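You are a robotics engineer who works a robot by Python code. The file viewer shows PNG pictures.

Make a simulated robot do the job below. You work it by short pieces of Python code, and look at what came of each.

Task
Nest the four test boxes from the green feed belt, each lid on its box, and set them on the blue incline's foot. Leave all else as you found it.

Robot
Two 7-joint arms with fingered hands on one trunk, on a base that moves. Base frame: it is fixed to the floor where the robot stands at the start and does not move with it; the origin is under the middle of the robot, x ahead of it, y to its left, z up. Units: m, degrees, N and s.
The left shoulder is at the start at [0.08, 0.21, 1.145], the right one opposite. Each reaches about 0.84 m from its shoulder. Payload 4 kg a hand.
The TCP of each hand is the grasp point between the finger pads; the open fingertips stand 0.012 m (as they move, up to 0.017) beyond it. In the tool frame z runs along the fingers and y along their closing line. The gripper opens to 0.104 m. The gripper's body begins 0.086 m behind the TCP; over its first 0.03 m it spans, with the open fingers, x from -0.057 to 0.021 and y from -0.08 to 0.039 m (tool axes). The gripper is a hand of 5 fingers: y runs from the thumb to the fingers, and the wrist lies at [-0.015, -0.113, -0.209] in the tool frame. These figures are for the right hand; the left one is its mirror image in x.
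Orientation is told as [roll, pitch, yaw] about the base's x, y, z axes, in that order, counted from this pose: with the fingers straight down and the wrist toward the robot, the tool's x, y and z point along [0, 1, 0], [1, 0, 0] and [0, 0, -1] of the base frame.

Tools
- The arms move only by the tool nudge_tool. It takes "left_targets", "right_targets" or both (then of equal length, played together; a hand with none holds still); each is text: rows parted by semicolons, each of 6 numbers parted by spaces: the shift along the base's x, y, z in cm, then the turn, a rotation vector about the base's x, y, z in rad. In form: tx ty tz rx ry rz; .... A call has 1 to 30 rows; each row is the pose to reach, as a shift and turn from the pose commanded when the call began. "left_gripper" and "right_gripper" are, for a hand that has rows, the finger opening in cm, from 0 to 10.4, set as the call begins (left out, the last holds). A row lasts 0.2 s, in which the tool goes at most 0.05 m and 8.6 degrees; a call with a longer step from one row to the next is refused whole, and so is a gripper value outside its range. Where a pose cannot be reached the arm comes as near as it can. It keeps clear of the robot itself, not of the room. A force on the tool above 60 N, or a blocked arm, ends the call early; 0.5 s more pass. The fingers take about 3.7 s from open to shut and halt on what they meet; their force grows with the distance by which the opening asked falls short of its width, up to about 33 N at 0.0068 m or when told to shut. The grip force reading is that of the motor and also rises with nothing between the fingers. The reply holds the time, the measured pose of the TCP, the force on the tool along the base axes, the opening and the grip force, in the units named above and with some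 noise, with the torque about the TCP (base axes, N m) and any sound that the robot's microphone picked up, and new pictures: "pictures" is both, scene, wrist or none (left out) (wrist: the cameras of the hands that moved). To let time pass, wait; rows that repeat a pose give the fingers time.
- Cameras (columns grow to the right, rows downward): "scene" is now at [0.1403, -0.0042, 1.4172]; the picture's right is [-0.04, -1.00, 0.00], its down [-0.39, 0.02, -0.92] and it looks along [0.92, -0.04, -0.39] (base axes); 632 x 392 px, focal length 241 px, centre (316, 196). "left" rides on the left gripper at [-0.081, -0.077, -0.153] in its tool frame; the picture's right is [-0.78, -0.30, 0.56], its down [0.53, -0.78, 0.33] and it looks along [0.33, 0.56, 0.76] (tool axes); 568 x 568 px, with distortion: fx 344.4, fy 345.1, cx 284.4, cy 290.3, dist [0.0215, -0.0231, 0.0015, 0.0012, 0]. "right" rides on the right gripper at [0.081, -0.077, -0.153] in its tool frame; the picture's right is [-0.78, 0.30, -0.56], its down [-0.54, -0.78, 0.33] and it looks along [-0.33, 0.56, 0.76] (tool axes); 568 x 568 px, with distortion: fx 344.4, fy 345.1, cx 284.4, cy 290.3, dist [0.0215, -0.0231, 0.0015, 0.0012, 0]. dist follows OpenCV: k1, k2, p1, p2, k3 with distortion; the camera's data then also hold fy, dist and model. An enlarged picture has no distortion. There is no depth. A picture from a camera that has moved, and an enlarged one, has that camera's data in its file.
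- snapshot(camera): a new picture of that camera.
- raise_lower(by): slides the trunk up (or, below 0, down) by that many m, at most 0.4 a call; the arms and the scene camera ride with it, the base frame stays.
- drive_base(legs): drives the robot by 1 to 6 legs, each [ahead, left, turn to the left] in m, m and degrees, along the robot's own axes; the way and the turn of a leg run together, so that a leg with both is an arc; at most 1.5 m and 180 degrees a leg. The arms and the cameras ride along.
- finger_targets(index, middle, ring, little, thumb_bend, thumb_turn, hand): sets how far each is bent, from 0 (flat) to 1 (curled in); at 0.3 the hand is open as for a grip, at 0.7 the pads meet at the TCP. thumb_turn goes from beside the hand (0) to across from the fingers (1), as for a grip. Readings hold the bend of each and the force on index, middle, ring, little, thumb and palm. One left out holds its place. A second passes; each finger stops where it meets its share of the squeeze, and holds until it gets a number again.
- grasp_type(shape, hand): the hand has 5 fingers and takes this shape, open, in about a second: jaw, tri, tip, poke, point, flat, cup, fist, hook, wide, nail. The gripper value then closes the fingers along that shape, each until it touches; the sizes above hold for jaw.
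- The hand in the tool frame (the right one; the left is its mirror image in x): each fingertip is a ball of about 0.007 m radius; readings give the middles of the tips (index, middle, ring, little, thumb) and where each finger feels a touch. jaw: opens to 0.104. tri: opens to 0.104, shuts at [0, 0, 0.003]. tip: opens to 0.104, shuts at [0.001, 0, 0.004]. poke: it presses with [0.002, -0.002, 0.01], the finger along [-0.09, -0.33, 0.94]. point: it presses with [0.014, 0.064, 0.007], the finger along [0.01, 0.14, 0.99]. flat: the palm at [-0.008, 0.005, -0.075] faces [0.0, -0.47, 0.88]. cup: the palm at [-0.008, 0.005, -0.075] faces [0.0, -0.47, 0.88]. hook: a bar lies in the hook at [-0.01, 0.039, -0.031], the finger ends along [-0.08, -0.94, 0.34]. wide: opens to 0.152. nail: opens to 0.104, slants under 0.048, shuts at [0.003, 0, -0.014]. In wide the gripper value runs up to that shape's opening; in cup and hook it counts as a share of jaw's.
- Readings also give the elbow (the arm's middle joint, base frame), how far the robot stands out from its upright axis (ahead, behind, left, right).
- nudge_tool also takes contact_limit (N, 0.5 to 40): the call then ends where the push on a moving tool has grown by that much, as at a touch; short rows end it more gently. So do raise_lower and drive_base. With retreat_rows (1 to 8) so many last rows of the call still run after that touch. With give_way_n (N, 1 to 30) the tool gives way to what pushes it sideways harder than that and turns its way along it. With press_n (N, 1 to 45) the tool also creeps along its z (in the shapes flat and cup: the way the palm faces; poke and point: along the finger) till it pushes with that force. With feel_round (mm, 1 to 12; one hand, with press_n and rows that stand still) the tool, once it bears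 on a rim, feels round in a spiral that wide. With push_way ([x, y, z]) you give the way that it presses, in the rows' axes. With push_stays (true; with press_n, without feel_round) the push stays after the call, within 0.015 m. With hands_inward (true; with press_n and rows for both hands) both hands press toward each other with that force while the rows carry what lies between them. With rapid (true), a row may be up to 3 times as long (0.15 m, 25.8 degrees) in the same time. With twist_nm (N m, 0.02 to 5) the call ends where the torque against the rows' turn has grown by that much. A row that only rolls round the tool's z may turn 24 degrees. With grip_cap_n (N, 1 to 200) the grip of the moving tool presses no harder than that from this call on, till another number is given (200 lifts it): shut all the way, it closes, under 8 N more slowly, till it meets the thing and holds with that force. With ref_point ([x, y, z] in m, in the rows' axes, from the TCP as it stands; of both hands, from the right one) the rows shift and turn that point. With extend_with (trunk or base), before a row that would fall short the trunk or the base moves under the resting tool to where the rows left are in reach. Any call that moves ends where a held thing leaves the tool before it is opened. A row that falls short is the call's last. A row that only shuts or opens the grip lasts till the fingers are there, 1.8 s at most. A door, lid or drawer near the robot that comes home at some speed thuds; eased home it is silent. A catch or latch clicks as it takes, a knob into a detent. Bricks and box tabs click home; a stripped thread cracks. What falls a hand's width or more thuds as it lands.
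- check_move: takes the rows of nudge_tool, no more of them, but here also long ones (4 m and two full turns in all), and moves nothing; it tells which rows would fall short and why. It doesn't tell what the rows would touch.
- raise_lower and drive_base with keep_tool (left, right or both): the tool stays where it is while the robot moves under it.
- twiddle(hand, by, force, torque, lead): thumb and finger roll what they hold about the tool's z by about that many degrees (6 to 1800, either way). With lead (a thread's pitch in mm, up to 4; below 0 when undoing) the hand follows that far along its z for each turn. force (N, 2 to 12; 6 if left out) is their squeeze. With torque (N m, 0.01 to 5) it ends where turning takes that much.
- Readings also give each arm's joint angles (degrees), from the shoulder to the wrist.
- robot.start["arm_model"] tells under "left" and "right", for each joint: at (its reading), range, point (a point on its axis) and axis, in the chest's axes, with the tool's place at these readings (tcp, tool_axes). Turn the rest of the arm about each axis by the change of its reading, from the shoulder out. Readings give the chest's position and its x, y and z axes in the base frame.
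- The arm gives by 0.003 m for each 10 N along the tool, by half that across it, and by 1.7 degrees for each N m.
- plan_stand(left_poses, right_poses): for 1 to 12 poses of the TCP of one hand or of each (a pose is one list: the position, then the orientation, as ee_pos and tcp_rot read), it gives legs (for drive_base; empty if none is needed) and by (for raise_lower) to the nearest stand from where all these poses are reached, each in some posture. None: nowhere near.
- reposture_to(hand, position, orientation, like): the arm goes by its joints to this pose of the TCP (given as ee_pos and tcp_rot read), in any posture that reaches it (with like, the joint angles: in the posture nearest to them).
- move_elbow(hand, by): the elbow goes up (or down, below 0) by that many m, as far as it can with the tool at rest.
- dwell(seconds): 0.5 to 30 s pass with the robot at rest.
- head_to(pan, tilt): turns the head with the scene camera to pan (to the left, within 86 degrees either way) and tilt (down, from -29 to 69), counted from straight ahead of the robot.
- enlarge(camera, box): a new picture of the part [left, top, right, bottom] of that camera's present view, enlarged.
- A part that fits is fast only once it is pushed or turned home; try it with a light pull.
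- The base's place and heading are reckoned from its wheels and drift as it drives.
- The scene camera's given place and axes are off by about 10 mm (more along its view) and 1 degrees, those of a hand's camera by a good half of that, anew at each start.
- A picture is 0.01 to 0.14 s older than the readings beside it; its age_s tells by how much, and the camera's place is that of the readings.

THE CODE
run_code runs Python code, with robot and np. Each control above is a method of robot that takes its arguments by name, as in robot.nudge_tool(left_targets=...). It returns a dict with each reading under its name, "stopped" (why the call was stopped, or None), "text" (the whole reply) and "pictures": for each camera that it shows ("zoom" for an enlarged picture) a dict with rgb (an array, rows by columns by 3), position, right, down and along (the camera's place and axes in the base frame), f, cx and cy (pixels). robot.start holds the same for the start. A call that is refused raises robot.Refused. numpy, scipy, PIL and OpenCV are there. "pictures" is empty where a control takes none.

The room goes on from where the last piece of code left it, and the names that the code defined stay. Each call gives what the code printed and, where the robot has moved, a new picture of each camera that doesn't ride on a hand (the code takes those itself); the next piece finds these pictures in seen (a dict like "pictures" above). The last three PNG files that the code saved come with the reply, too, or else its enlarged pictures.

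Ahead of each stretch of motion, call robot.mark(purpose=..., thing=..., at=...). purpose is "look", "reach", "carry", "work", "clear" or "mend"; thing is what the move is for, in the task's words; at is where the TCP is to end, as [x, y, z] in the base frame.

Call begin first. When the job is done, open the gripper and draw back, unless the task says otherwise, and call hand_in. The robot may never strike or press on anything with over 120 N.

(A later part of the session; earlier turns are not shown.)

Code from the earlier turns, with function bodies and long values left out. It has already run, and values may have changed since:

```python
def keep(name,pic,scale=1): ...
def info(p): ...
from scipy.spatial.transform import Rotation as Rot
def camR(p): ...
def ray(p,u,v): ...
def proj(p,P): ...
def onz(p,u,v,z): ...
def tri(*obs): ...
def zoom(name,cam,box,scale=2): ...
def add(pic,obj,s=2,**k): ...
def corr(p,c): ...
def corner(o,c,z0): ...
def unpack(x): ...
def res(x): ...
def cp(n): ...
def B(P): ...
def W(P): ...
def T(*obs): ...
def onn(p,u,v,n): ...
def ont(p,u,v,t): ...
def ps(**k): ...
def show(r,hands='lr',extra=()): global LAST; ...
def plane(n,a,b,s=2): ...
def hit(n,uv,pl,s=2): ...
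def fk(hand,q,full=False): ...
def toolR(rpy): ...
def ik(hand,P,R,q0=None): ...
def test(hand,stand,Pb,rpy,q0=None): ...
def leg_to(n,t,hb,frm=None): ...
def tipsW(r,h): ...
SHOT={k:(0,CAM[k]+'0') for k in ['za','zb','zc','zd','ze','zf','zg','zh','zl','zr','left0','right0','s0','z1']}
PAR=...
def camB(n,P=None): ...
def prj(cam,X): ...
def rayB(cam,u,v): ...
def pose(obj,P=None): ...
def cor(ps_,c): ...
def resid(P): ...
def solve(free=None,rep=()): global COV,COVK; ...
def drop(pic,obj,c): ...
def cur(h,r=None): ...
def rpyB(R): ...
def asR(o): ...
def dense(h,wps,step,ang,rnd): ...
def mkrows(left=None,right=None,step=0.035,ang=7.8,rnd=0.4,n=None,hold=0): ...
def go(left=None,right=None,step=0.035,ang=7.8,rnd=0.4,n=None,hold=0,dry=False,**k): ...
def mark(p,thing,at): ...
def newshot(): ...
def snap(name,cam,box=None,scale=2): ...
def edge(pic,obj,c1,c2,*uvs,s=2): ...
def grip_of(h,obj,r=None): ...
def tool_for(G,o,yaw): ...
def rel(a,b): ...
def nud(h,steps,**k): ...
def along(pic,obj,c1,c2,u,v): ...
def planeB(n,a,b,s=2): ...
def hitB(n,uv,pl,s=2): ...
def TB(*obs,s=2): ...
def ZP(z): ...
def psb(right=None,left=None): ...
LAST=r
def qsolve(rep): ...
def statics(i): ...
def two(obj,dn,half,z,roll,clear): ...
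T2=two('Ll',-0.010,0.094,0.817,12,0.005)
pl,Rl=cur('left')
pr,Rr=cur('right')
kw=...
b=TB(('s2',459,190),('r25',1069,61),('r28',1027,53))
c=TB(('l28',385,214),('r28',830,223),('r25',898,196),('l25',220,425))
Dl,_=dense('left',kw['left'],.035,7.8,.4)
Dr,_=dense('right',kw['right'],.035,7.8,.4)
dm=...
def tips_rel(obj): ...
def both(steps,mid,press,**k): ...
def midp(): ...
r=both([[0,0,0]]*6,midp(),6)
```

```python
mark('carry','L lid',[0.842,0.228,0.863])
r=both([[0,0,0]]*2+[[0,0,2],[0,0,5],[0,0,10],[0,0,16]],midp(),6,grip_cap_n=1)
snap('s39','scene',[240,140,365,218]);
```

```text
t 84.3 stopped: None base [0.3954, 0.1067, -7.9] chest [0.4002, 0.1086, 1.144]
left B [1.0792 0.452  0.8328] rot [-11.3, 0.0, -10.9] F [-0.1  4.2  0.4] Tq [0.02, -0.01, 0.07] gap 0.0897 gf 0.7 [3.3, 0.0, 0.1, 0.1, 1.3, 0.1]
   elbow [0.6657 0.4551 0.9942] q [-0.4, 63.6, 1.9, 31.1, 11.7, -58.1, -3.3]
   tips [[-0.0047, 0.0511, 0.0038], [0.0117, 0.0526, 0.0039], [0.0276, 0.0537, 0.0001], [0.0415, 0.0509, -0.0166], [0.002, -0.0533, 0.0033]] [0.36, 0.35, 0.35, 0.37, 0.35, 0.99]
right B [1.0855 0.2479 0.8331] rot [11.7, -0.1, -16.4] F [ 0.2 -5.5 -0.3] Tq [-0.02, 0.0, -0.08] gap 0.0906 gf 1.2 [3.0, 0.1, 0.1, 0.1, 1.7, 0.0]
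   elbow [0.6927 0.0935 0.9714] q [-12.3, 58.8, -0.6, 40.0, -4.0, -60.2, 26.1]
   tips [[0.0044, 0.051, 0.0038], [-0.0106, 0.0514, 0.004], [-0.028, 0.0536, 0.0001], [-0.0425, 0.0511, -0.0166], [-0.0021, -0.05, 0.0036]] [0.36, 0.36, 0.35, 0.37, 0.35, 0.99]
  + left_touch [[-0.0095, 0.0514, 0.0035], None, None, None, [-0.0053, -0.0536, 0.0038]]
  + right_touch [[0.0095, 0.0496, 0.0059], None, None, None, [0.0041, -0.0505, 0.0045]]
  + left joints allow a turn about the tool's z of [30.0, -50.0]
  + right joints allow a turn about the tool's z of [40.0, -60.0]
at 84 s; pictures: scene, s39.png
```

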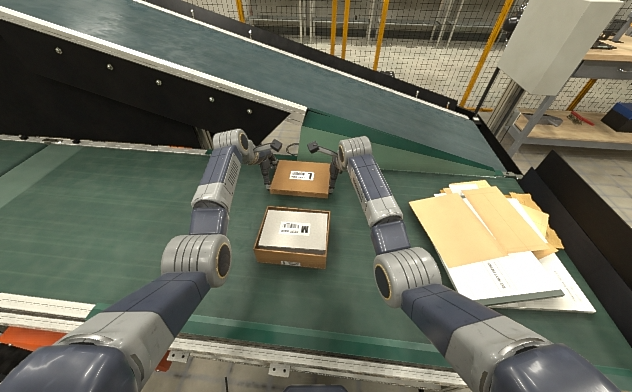

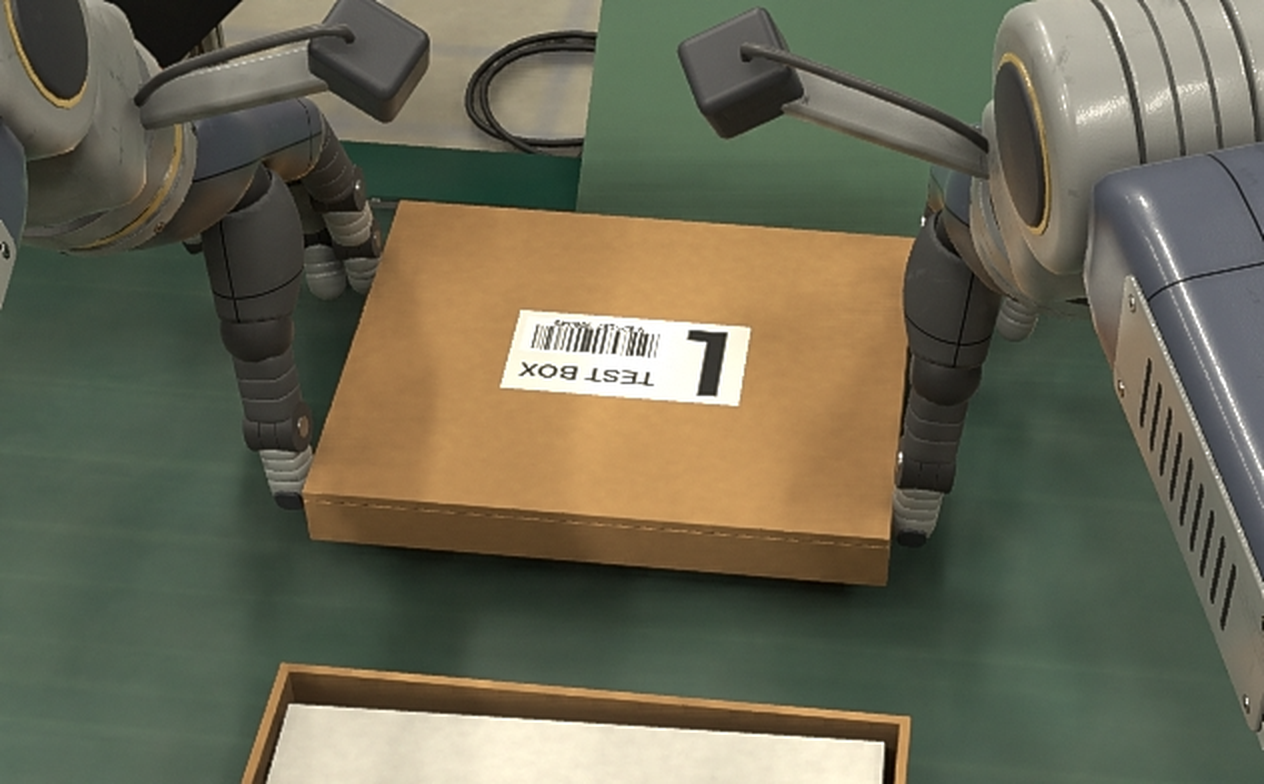

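```python
r=robot.raise_lower(by=0.07);show(r)
ok=min(r['left_finger forces'][0],r['right_finger forces'][0],r['left_finger forces'][4],r['right_finger forces'][4])>0.6
if ok:
    d=(PAR['p_L.2']-PAR['p_Ll']);dn,dt=d[:2]*1000;dy=np.degrees(d[2]);print(dn,dt,dy)
    s=[0.02,0.07,0.16,0.28,0.41,0.54,0.67,0.79,0.89,0.96,0.99,1,1,1]
    zz=[0]*9+[-1,-3,-7,-11,-14]
    r=both([[dn*a,dt*a,z,0,0,dy*a] for a,z in zip(s,zz)]+[[dn,dt,-14,0,0,dy]],midp(),8)
    snap('r40','right');snap('l40','left');snap('s40','scene',[230,200,360,282])
```

```text
t 85.7 stopped: None base [0.3953, 0.1067, -7.9] chest [0.4004, 0.1085, 1.2152]
left B [1.0806 0.4522 0.9018] rot [-11.3, 0.1, -10.9] F [ 0.2  4.8 -0.7] Tq [0.0, -0.02, 0.08] gap 0.0897 gf 0.9 [3.3, 0.0, 0.0, 0.0, 1.7, 0.1]
   elbow [0.6627 0.4555 1.065 ] q [-0.5, 63.5, 2.0, 30.9, 11.5, -57.9, -3.4]
   tips [[-0.0047, 0.0511, 0.0038], [0.0117, 0.0526, 0.0039], [0.0276, 0.0537, 0.0001], [0.0415, 0.0509, -0.0166], [0.002, -0.0533, 0.0033]] [0.36, 0.35, 0.35, 0.37, 0.35, 0.99]
right B [1.0839 0.2472 0.9023] rot [11.6, -0.1, -16.4] F [-0.3 -5.6 -0.2] Tq [-0.03, 0.02, -0.12] gap 0.0907 gf 1.4 [3.4, 0.1, 0.0, 0.0, 1.5, 0.0]
   elbow [0.6909 0.0928 1.0449] q [-12.3, 58.5, -0.8, 40.2, -4.0, -60.2, 26.2]
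   tips [[0.0044, 0.051, 0.0038], [-0.0106, 0.0514, 0.004], [-0.028, 0.0536, 0.0001], [-0.0425, 0.0511, -0.0166], [-0.0021, -0.05, 0.0036]] [0.36, 0.36, 0.35, 0.37, 0.35, 0.99]
  + left_touch [[-0.01, 0.051, 0.0045], None, None, None, [-0.0032, -0.0536, 0.004]]
  + right_touch [[0.0084, 0.0511, 0.0046], None, None, None, [0.0047, -0.0509, 0.0044]]
-242.31243519556145 -20.351478615696028 -0.46599100661206055
t 89.2 stopped: None base [0.3954, 0.1067, -7.9] chest [0.3987, 0.1075, 1.2158]
left B [0.8388 0.4305 0.8893] rot [-11.4, 0.1, -11.1] F [ 0.1  7.  -0.1] Tq [0.02, 0.01, 0.15] gap 0.0897 gf 0.5 [5.0, 0.0, 0.0, 0.0, 2.5, 0.1]
   elbow [0.4736 0.4317 0.9249] q [-0.3, 17.0, 2.5, 103.6, 11.8, -84.0, 0.7]
   tips [[-0.0028, 0.052, 0.0046], [0.0117, 0.0526, 0.0039], [0.0276, 0.0537, 0.0001], [0.0415, 0.0509, -0.0166], [0.0031, -0.0529, 0.0035]] [0.36, 0.35, 0.35, 0.37, 0.35, 1.0]
right B [0.8422 0.2297 0.8908] rot [11.7, 0.1, -17.2] F [ 0.9 -8.3  0. ] Tq [0.0, 0.01, -0.12] gap 0.0907 gf 0.8 [4.9, 0.0, 0.0, 0.0, 2.6, 0.0]
   elbow [0.5194 0.0398 0.9236] q [-20.9, 16.5, -4.5, 104.4, -11.1, -84.2, 36.5]
   tips [[0.0031, 0.0508, 0.0041], [-0.0106, 0.0514, 0.004], [-0.028, 0.0536, 0.0001], [-0.0425, 0.0511, -0.0166], [-0.0044, -0.0495, 0.003]] [0.36, 0.36, 0.35, 0.37, 0.35, 1.0]
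  + left_touch [[-0.0078, 0.0513, 0.0045], None, None, None, [-0.0022, -0.0531, 0.0029]]
  + right_touch [[0.0077, 0.0516, 0.0042], None, None, None, [0.0029, -0.0505, 0.0042]]
  + left joints allow a turn about the tool's z of [190.0, -190.0]
  + right joints allow a turn about the tool's z of [170.0, -220.0]
at 89 s; pictures: scene, r40.png, l40.png, s40.png
```

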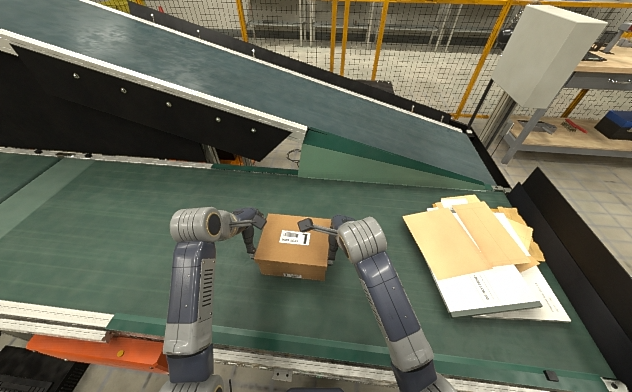

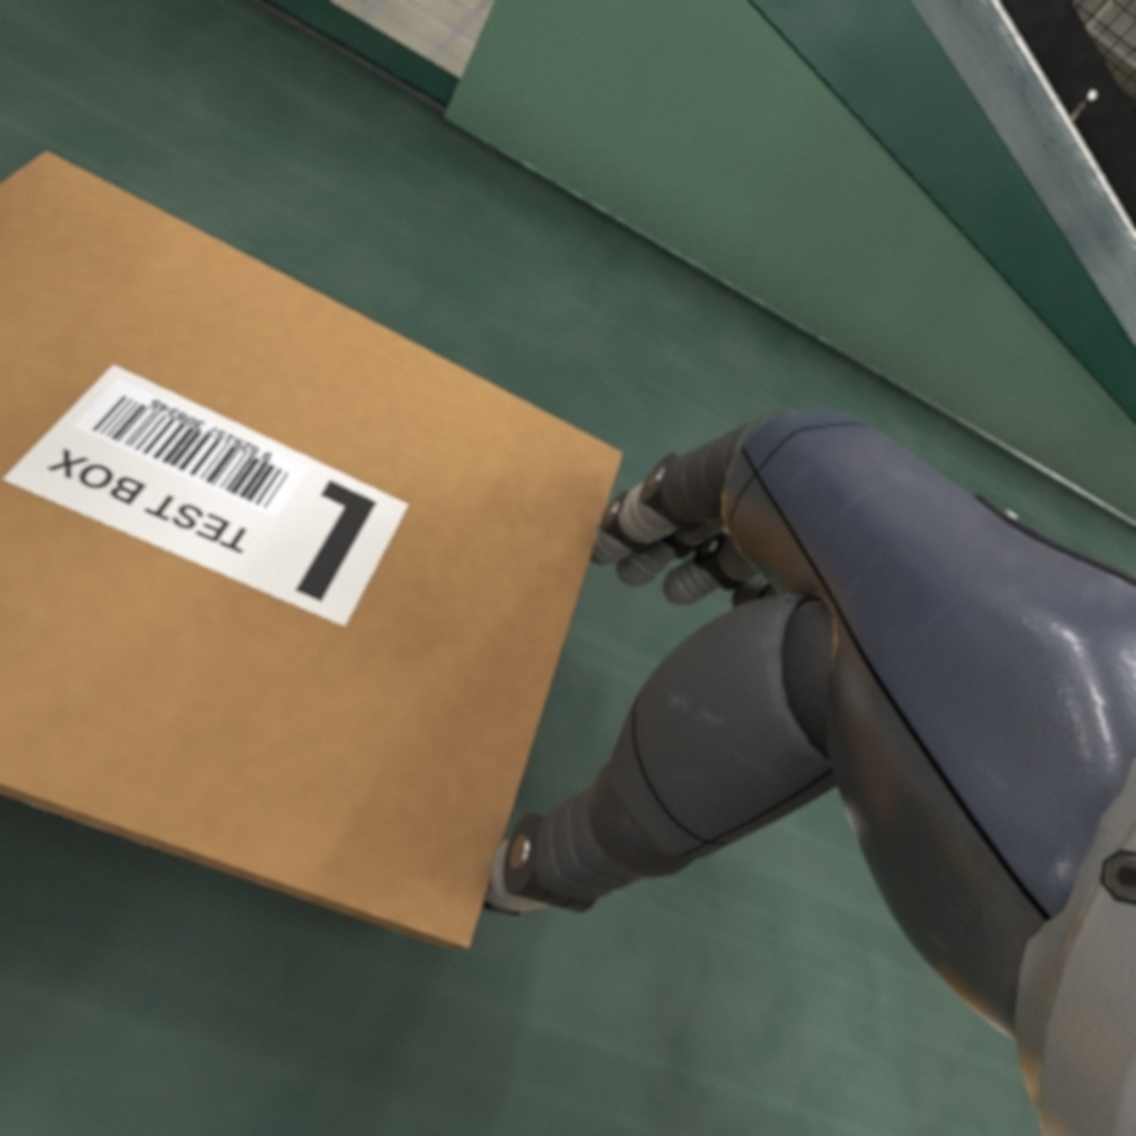

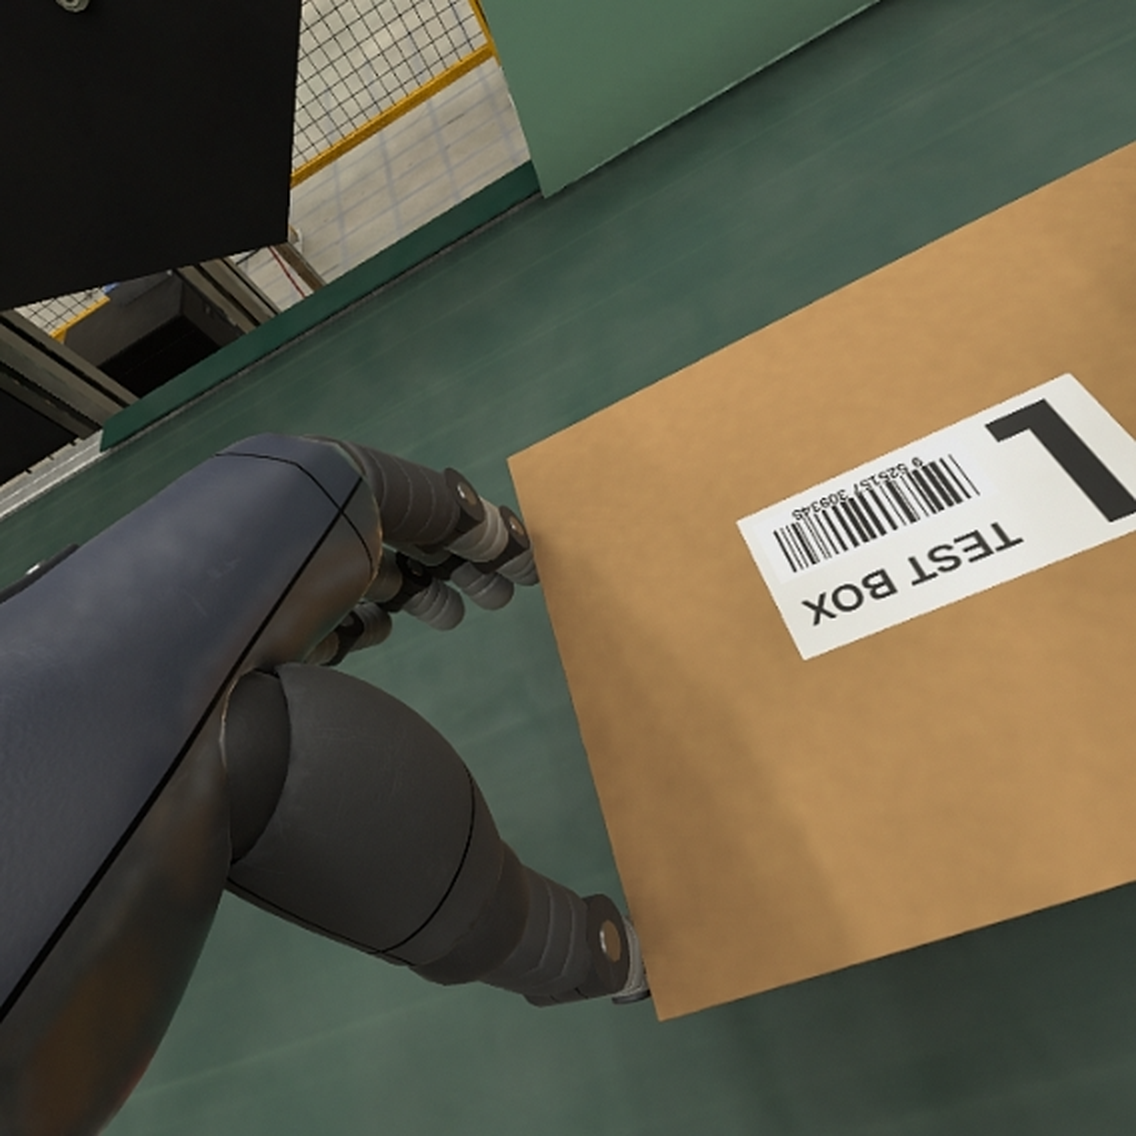

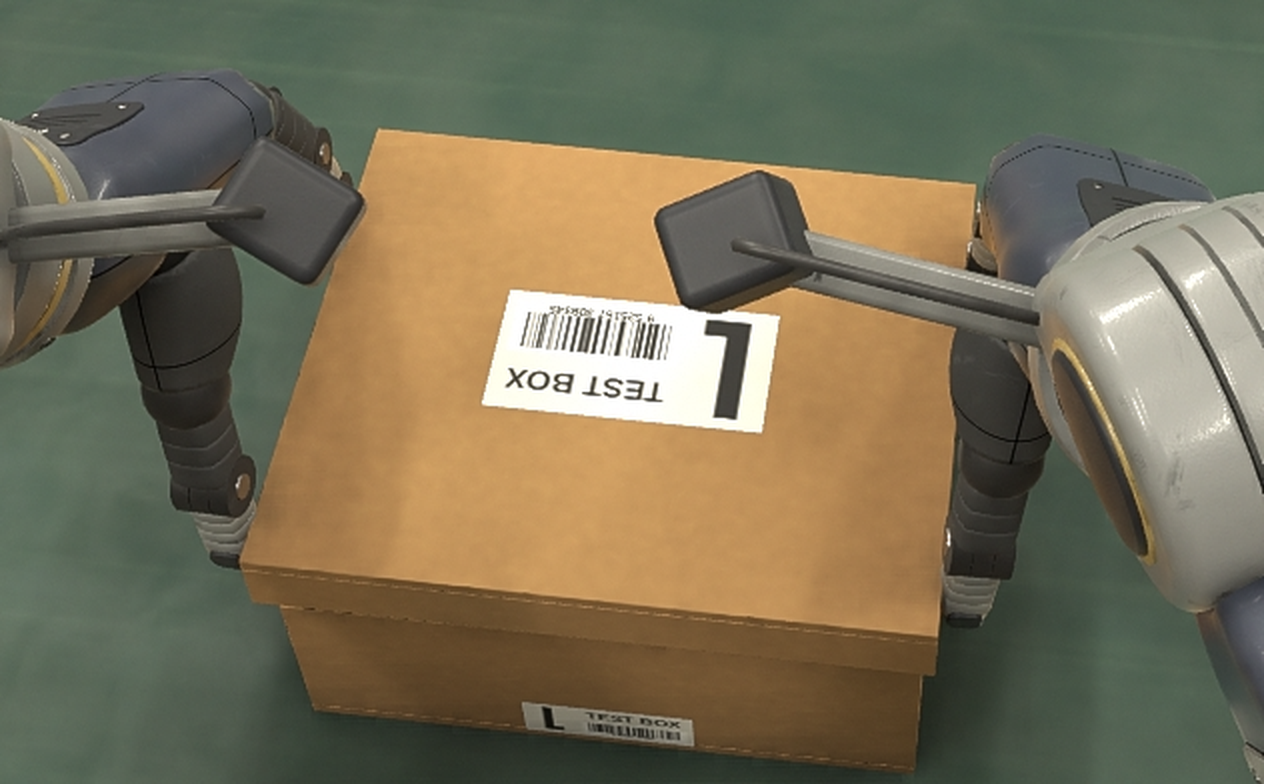

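```python
PAR['p_Ll.1']=np.r_[PAR['p_L.2'],0.894,0,0]
add('r40','Ll.1',tBL=(47,151),tBR=(624,454),tFR=(470,949));edge('r40','Ll.1','bFL','bFR',(1,793))
add('l40','Ll.1',tBL=(508,458),tFL=(660,1022));edge('l40','Ll.1','tBL','tBR',(1135,142));edge('l40','Ll.1','tFL','tFR',(1135,881))
add('s40','Ll.1',tBL=(379,128),tBR=(976,184),tFR=(938,636),tFL=(239,563),bFR=(935,676),bFL=(254,603))
add('s40','L.2',bFL=(314,711),bFR=(914,774));edge('s40','L.2','tFL','bFL',(281,611));edge('s40','L.2','tFR','bFR',(921,683))
qsolve(('p_Ll.1','p_L.2'));rel('Ll.1','L.2')
snap('s40z','scene',[250,245,335,290]);
```

```text
rms 0.79 3
p_L.2 [0.849  0.33   0.0176] +- [0.0002 0.0002 0.001 ] yaw/tilts [1.01]
p_Ll.1 [ 0.8486  0.3299  0.0148  0.8943  0.0056 -0.002 ] +- [0.0003 0.0003 0.0014 0.0005 0.0027 0.0035] yaw/tilts [ 0.85  0.32 -0.11]
tFL [-76.2  94.   31.4]
tFR [-76.7 -93.9  30.4]
tBR [ 75.4 -94.3  30.7]
tBL [75.9 93.6 31.8]
bFL [-76.1  94.1  10.3]
bFR [-76.7 -93.8   9.2]
bBR [ 75.5 -94.2   9.6]
bBL [76.  93.7 10.6]
half [71.6 89.7 31.2]
at 89 s; pictures: s40z.png
```

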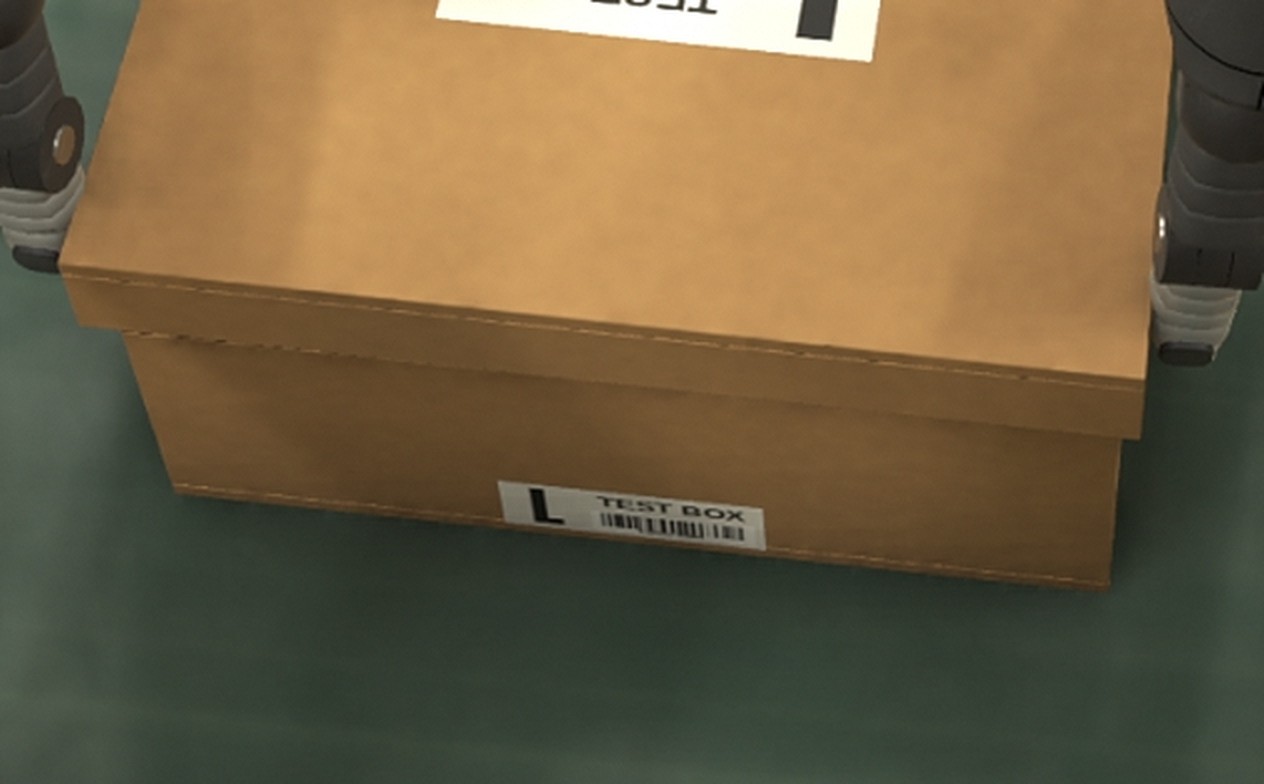

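```python
r=robot.raise_lower(by=-0.029,contact_limit=3);show(r)
snap('r41','right');snap('l41','left');snap('s41','scene',[230,200,360,282]);
```

```text
t 92.0 stopped: the force on the tool changed by as much as was asked; the commanded pose is now the measured one base [0.3954, 0.1067, -7.9] chest [0.3978, 0.1103, 1.1858]
left B [0.8373 0.4322 0.8615] rot [-11.3, 0.1, -10.8] F [-0.5  4.7 -0.1] Tq [0.0, 0.01, 0.03] gap 0.0897 gf 0.8 [2.5, 0.1, 0.0, 0.0, 1.6, 0.0]
   elbow [0.4738 0.4361 0.8939] q [-0.1, 17.3, 2.6, 103.7, 11.7, -84.6, 0.7]
   tips [[-0.0051, 0.0525, 0.0042], [0.0117, 0.0526, 0.0039], [0.0276, 0.0537, 0.0001], [0.0415, 0.0509, -0.0166], [0.0026, -0.0537, 0.003]] [0.36, 0.35, 0.35, 0.37, 0.35, 0.99]
right B [0.8421 0.2287 0.8627] rot [11.6, 0.1, -17.4] F [ 0.4 -4.2  0.2] Tq [-0.02, 0.02, -0.04] gap 0.0908 gf 0.6 [2.4, 0.0, 0.0, 0.0, 2.0, 0.1]
   elbow [0.5204 0.0392 0.8922] q [-20.6, 16.8, -4.8, 104.6, -11.1, -84.8, 36.5]
   tips [[0.0038, 0.0511, 0.0033], [-0.0106, 0.0514, 0.004], [-0.028, 0.0536, 0.0001], [-0.0425, 0.0511, -0.0166], [-0.0034, -0.0504, 0.0049]] [0.36, 0.36, 0.35, 0.37, 0.35, 0.99]
  + left_touch [[-0.0089, 0.0512, 0.0043], None, None, None, [-0.0032, -0.053, 0.0036]]
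  + right_touch [[0.0084, 0.0509, 0.0051], None, None, None, [0.0037, -0.0513, 0.004]]
at 92 s; pictures: scene, r41.png, l41.png, s41.png
```

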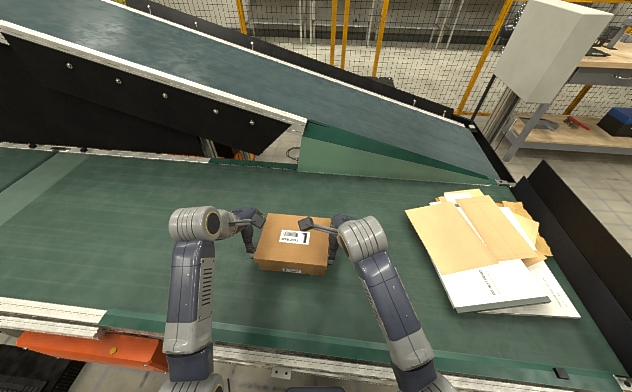

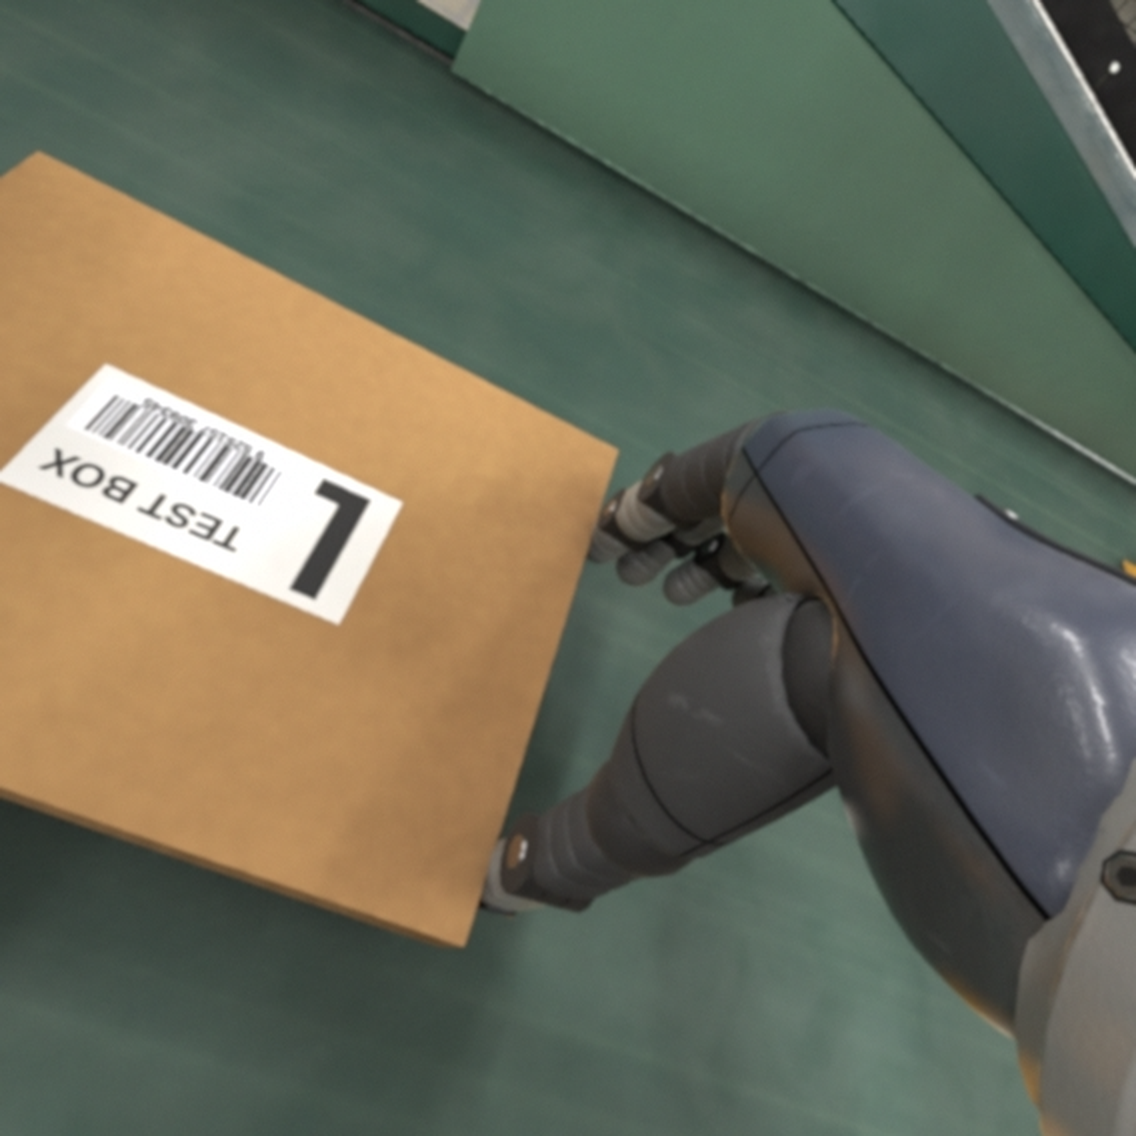

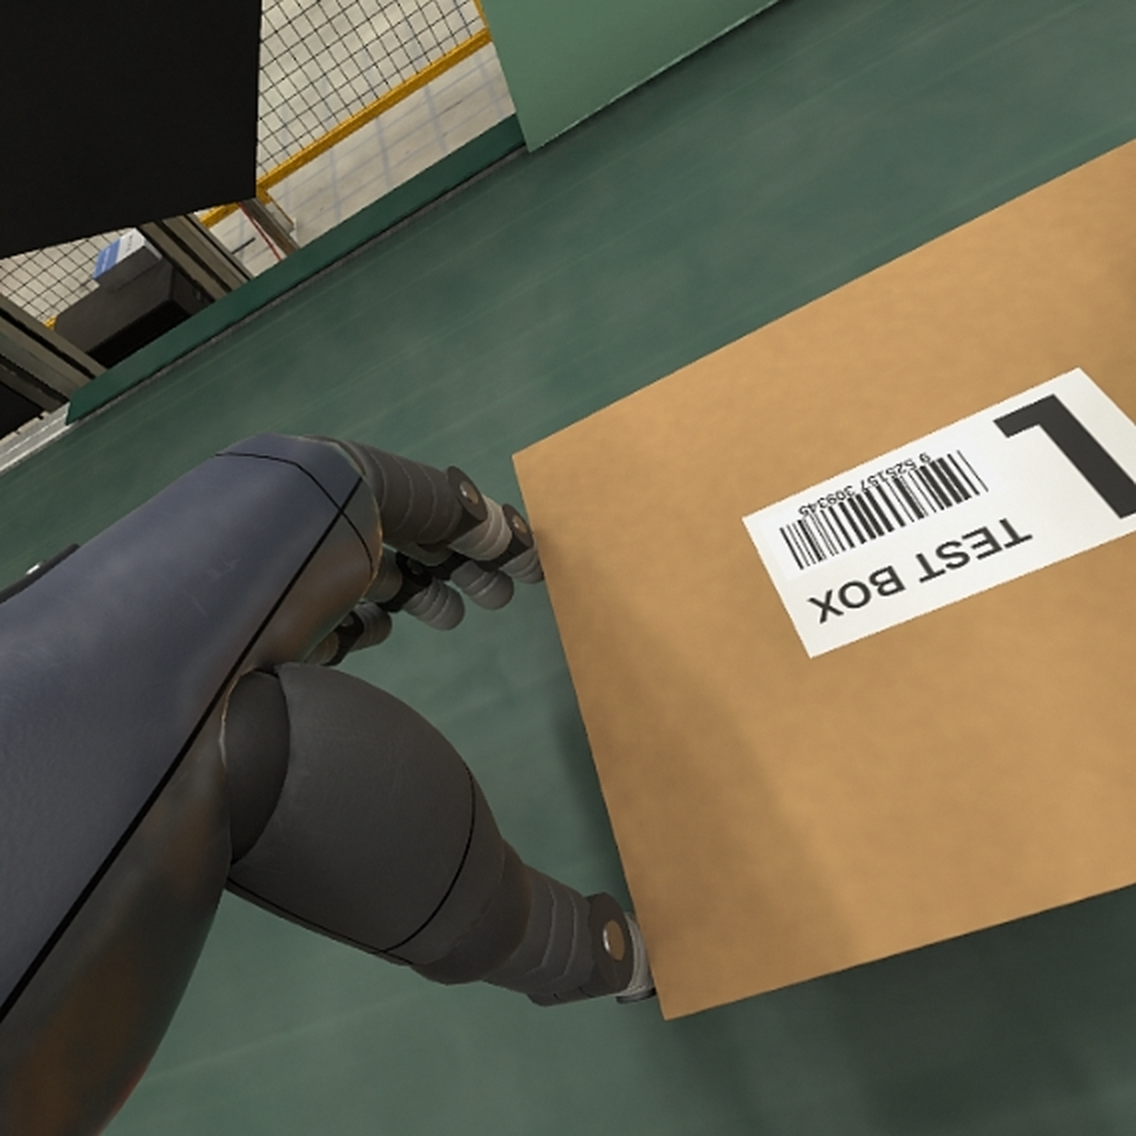

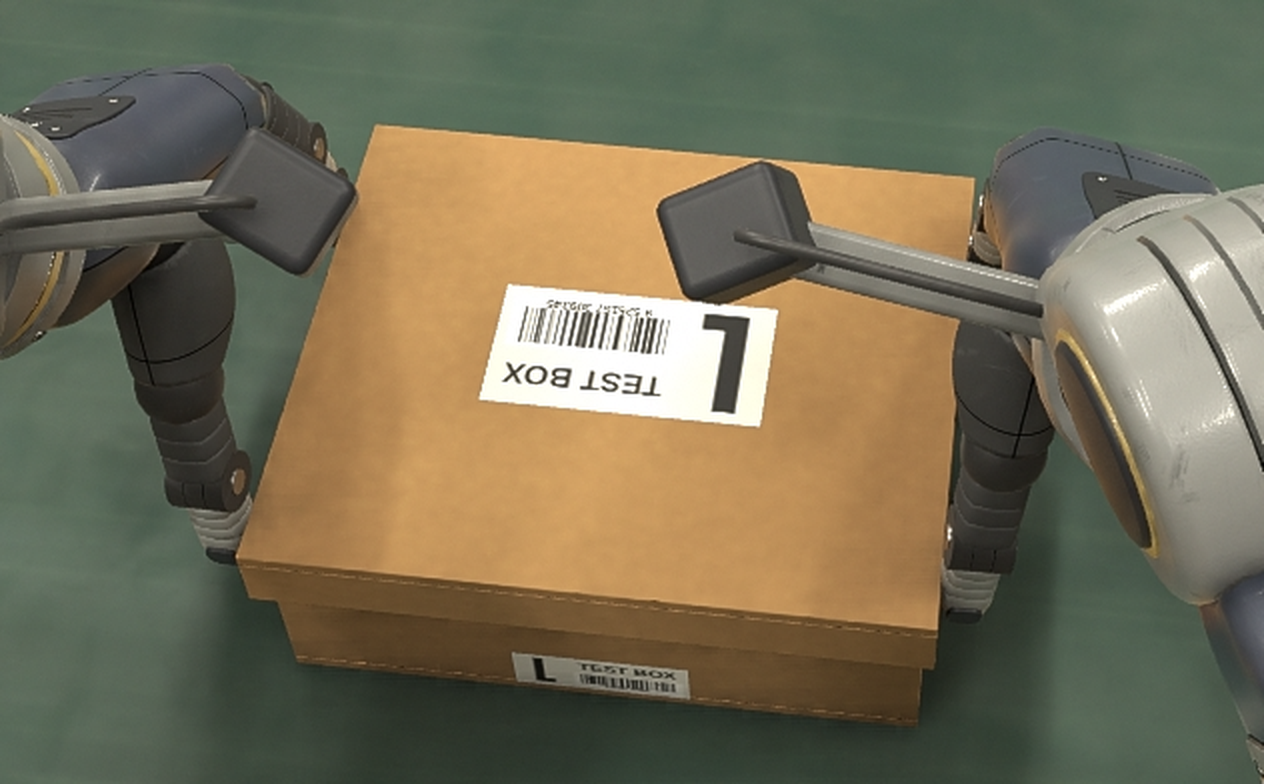

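```python
PAR['p_Ll.2']=np.r_[PAR['p_L.2'],0.867,0,0]
add('r41','Ll.2',tBL=(39,150),tBR=(620,452),tFR=(465,948))
add('l41','Ll.2',tBL=(512,456),tFL=(666,1021));edge('l41','Ll.2','tBL','tBR',(1135,140));edge('l41','Ll.2','tFL','tFR',(1135,884))
add('s41','Ll.2',tBL=(375,125),tBR=(974,178),tFR=(937,630),tFL=(235,558),bFR=(934,670),bFL=(250,598))
add('s41','L.2',bFL=(298,662),bFR=(918,727))
qsolve(('p_Ll.2','p_L.2'));rel('Ll.2','L.2')
mark('look',"blue incline's foot",cur('right')[0])
r=robot.head_to(pan=-70,tilt=32);LAST=r
snap('s42','scene',scale=2.5);
```

```text
rms 0.78 3
p_L.2 [0.849  0.33   0.0176] +- [0.0002 0.0002 0.001 ] yaw/tilts [1.01]
p_Ll.2 [0.8479 0.3304 0.0158 0.8679 0.0015 0.0027] +- [0.0003 0.0003 0.0014 0.0005 0.0027 0.0035] yaw/tilts [0.91 0.09 0.16]
tFL [-76.9  94.5   5.1]
tFR [-77.2 -93.4   4.8]
tBR [ 74.8 -93.7   4.4]
tBL [75.1 94.2  4.7]
bFL [-76.9  94.5 -16.1]
bFR [-77.3 -93.4 -16.4]
bBR [ 74.7 -93.7 -16.8]
bBL [ 75.   94.2 -16.5]
half [71.6 89.7 31.2]
at 94 s; pictures: scene, s42.png
```

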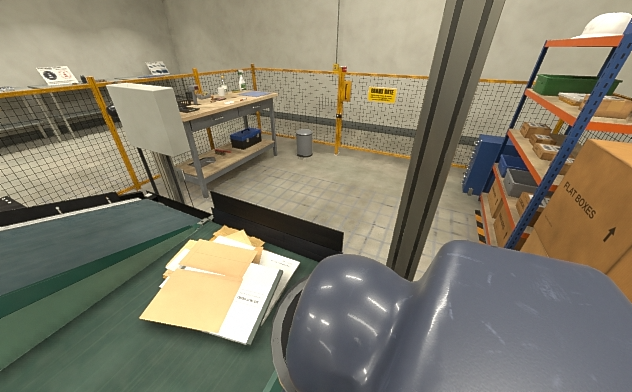

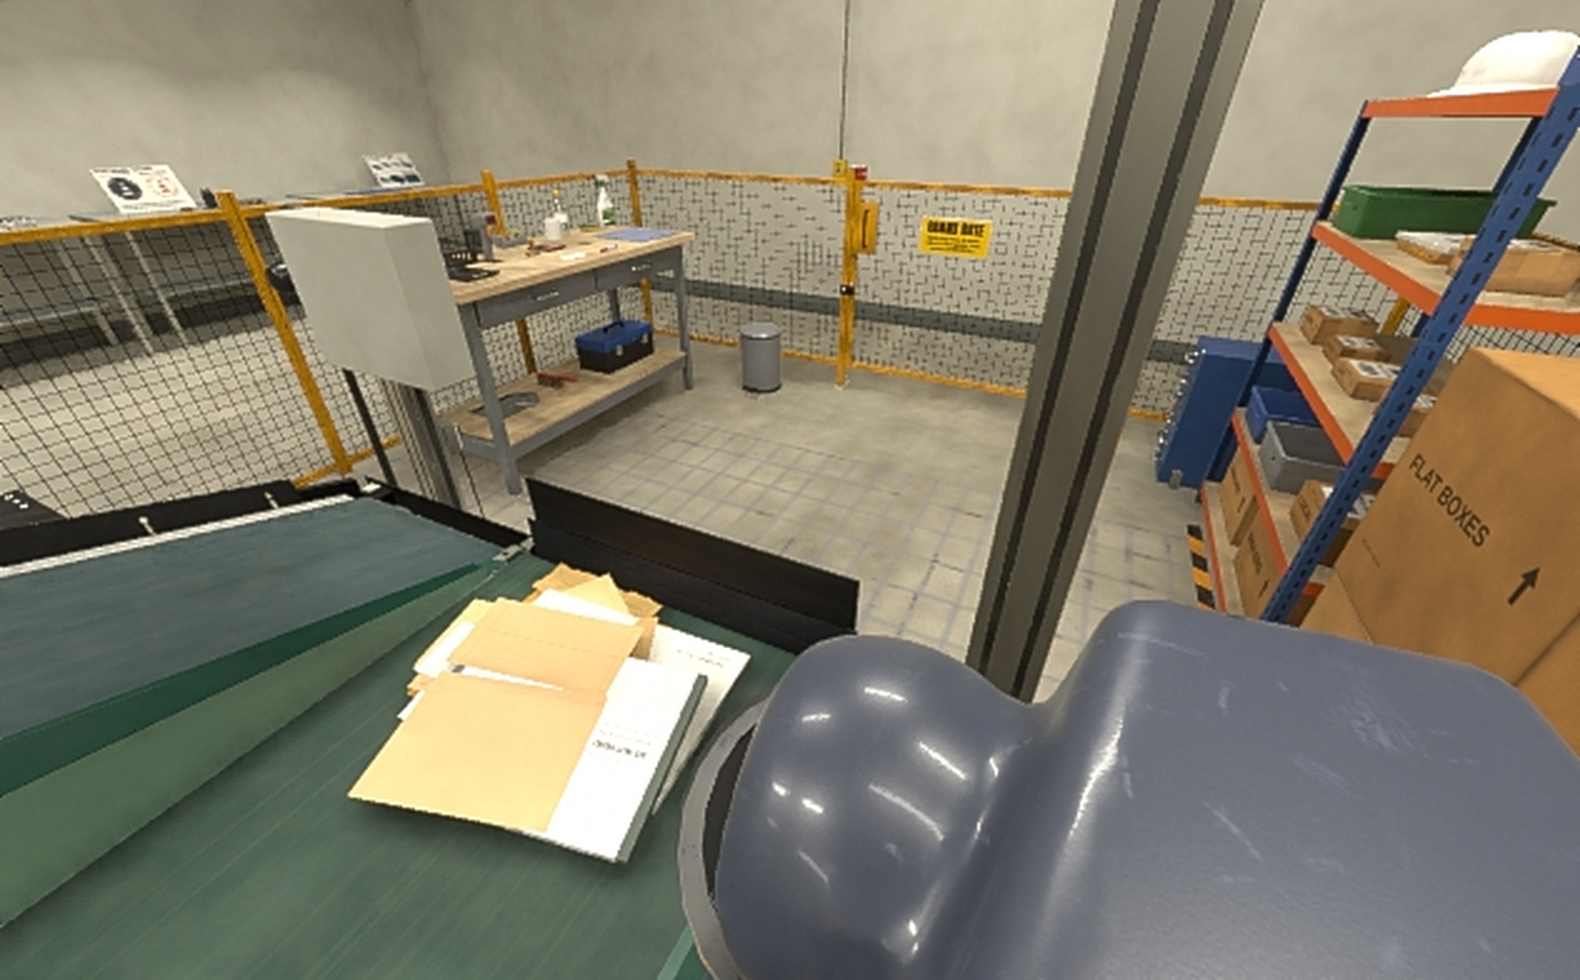

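```python
def F(n,u,v,z=0,s=2.5): return hitB(n,(u,v),ZP(z),s).round(3)
def br(n,u,v,s=2.5):
    o,d=rayB(camB(n),u/s,v/s);return o.round(3),np.degrees(np.arctan2(d[1],d[0])).round(1),np.degrees(np.arcsin(d[2])).round(1)
for k,uv in dict(stripe1=(1188,527),stripe2=(1196,600),rack1=(1200,492),rack2=(1220,612),cab=(1158,482),bench=(516,493),bench2=(689,390),bin=(762,392),fence=(345,475)).items(): print(k,F('s42',*uv))
for k,uv in dict(carton_top=(1472,350),carton_mid=(1335,575),carton_low=(1300,625),carton_r=(1580,418),upright=(1262,618),upright_t=(1560,90),postL=(968,660),postR=(1035,700),postLt=(1115,0),postRt=(1262,0)).items(): print(k,br('s42',*uv))
def T3(*obs): 
    return TB(*[(n,u*2/s,v*2/s) for n,u,v,s in obs])
print('box bottom near-left',T3(('s42',433,393,2.5),('ze',1153,226,2),('s2',947,151,2),('s1',1048,162,2)))
print('box bottom far-left',T3(('s42',322,366,2.5),('ze',1021,118,2),('s2',897,103,2)))
print('box bottom near-right',T3(('s42',474,374,2.5),('s2',993,148,2),('s1',1096,162,2),('s0',1268,470,2.5)))
print('box top',T3(('s42',383,223,2.5),('s0',1250,323,2.5)),T3(('s42',266,214,2.5),('s0',1188,308,2.5)),T3(('s42',432,219,2.5),('s0',1313,326,2.5)))
print('panel top',T3(('s42',526,477,2.5),('ze',1106,387,2),('s2',976,230,2)),T3(('s42',859,582,2.5),('zf',1073,566,2),('s2',1242,486,2)))
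print('low panel corner',T3(('s2',968,655,2),('right0',571,993,2)))
print('end rail far',T3(('s42',368,479,2.5),('ze',904,295,2),('right2',984,297,2)))
print('side rail end',T3(('s42',357,495,2.5),('ze',853,308,2),('zh',868,757,2)))
print('bolts',T3(('s42',268,495,2.5),('ze',751,240,2),('right2',955,183,2)),T3(('s42',143,521,2.5),('ze',608,191,2),('right2',913,61,2)))
print('screw',T3(('s42',507,555,2.5),('ze',972,504,2),('s2',917,279,2)))
print('flap end',T3(('s42',478,566,2.5),('ze',915,492,2),('zh',797,980,2)))
print('post2',F('right0',365,1050,0,2),F('right0',320,1110,0,2),F('right0',402,1030,0,2),F('left0',845,875,0,2))
snap('s42b','scene',[90,130,260,260]);snap('s42c','scene',[440,100,632,330]);
```

```text
stripe1 [-0.122 -2.457  0.   ]
stripe2 [-0.125 -1.959  0.   ]
rack1 [-0.184 -2.798 -0.   ]
rack2 [-0.196 -1.927  0.   ]
cab [-0.014 -2.808  0.   ]
bench [ 2.553 -1.36   0.   ]
bench2 [ 2.557 -2.7    0.   ]
bin [ 2.144 -2.882  0.   ]
fence [ 3.383 -1.105 -0.   ]
carton_top (array([0.438, 0.123, 1.446]), np.float64(-112.5), np.float64(-12.2))
carton_mid (array([0.438, 0.123, 1.446]), np.float64(-112.7), np.float64(-28.3))
carton_low (array([0.438, 0.123, 1.446]), np.float64(-112.5), np.float64(-32.5))
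carton_r (array([0.438, 0.123, 1.446]), np.float64(-118.3), np.float64(-14.7))
upright (array([0.438, 0.123, 1.446]), np.float64(-110.0), np.float64(-33.1))
upright_t (array([0.438, 0.123, 1.446]), np.float64(-109.9), np.float64(1.4))
postL (array([0.438, 0.123, 1.446]), np.float64(-86.4), np.float64(-45.2))
postR (array([0.438, 0.123, 1.446]), np.float64(-94.9), np.float64(-46.4))
postLt (array([0.438, 0.123, 1.446]), np.float64(-85.9), np.float64(6.8))
postRt (array([0.438, 0.123, 1.446]), np.float64(-94.5), np.float64(6.3))
box bottom near-left (array([ 1.9988, -0.8056,  0.7993]), [0.0059, 0.003, 0.0052, 0.0054])
box bottom far-left (array([ 2.3525, -0.7452,  0.838 ]), [0.0111, 0.0054, 0.0078])
box bottom near-right (array([ 1.9343, -0.9005,  0.8346]), [0.0061, 0.0016, 0.0019, 0.0078])
box top (array([ 1.7743, -0.6854,  1.2495]), [0.0033, 0.0033]) (array([ 2.4017, -0.7752,  1.2194]), [0.0005, 0.0005]) (array([ 1.8822, -0.8687,  1.2315]), [0.0002, 0.0002])
panel top (array([ 1.2101, -0.4451,  0.9333]), [0.0017, 0.0012, 0.0028]) (array([ 0.6264, -0.455 ,  0.9328]), [0.0008, 0.0003, 0.0006])
low panel corner (array([ 0.553 , -0.2956,  0.5843]), [0.0021, 0.0021])
end rail far (array([ 1.7216, -0.4518,  0.7865]), [0.002, 0.0045, 0.0056])
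side rail end (array([ 1.6531, -0.3836,  0.7988]), [0.0058, 0.0029, 0.003])
bolts (array([ 1.7061, -0.2762,  0.8483]), [0.0007, 0.001, 0.0008]) (array([ 1.6941, -0.1131,  0.8969]), [0.0007, 0.0013, 0.0009])
screw (array([ 1.205 , -0.3727,  0.8242]), [0.0035, 0.0008, 0.0037])
flap end (array([ 1.2431, -0.341 ,  0.8104]), [0.0021, 0.0027, 0.002])
post2 [ 0.472 -0.409  0.   ] [ 0.391 -0.403  0.   ] [ 0.518 -0.439  0.   ] [0.422 0.601 0.   ]
at 94 s; pictures: s42b.png, s42c.png
```

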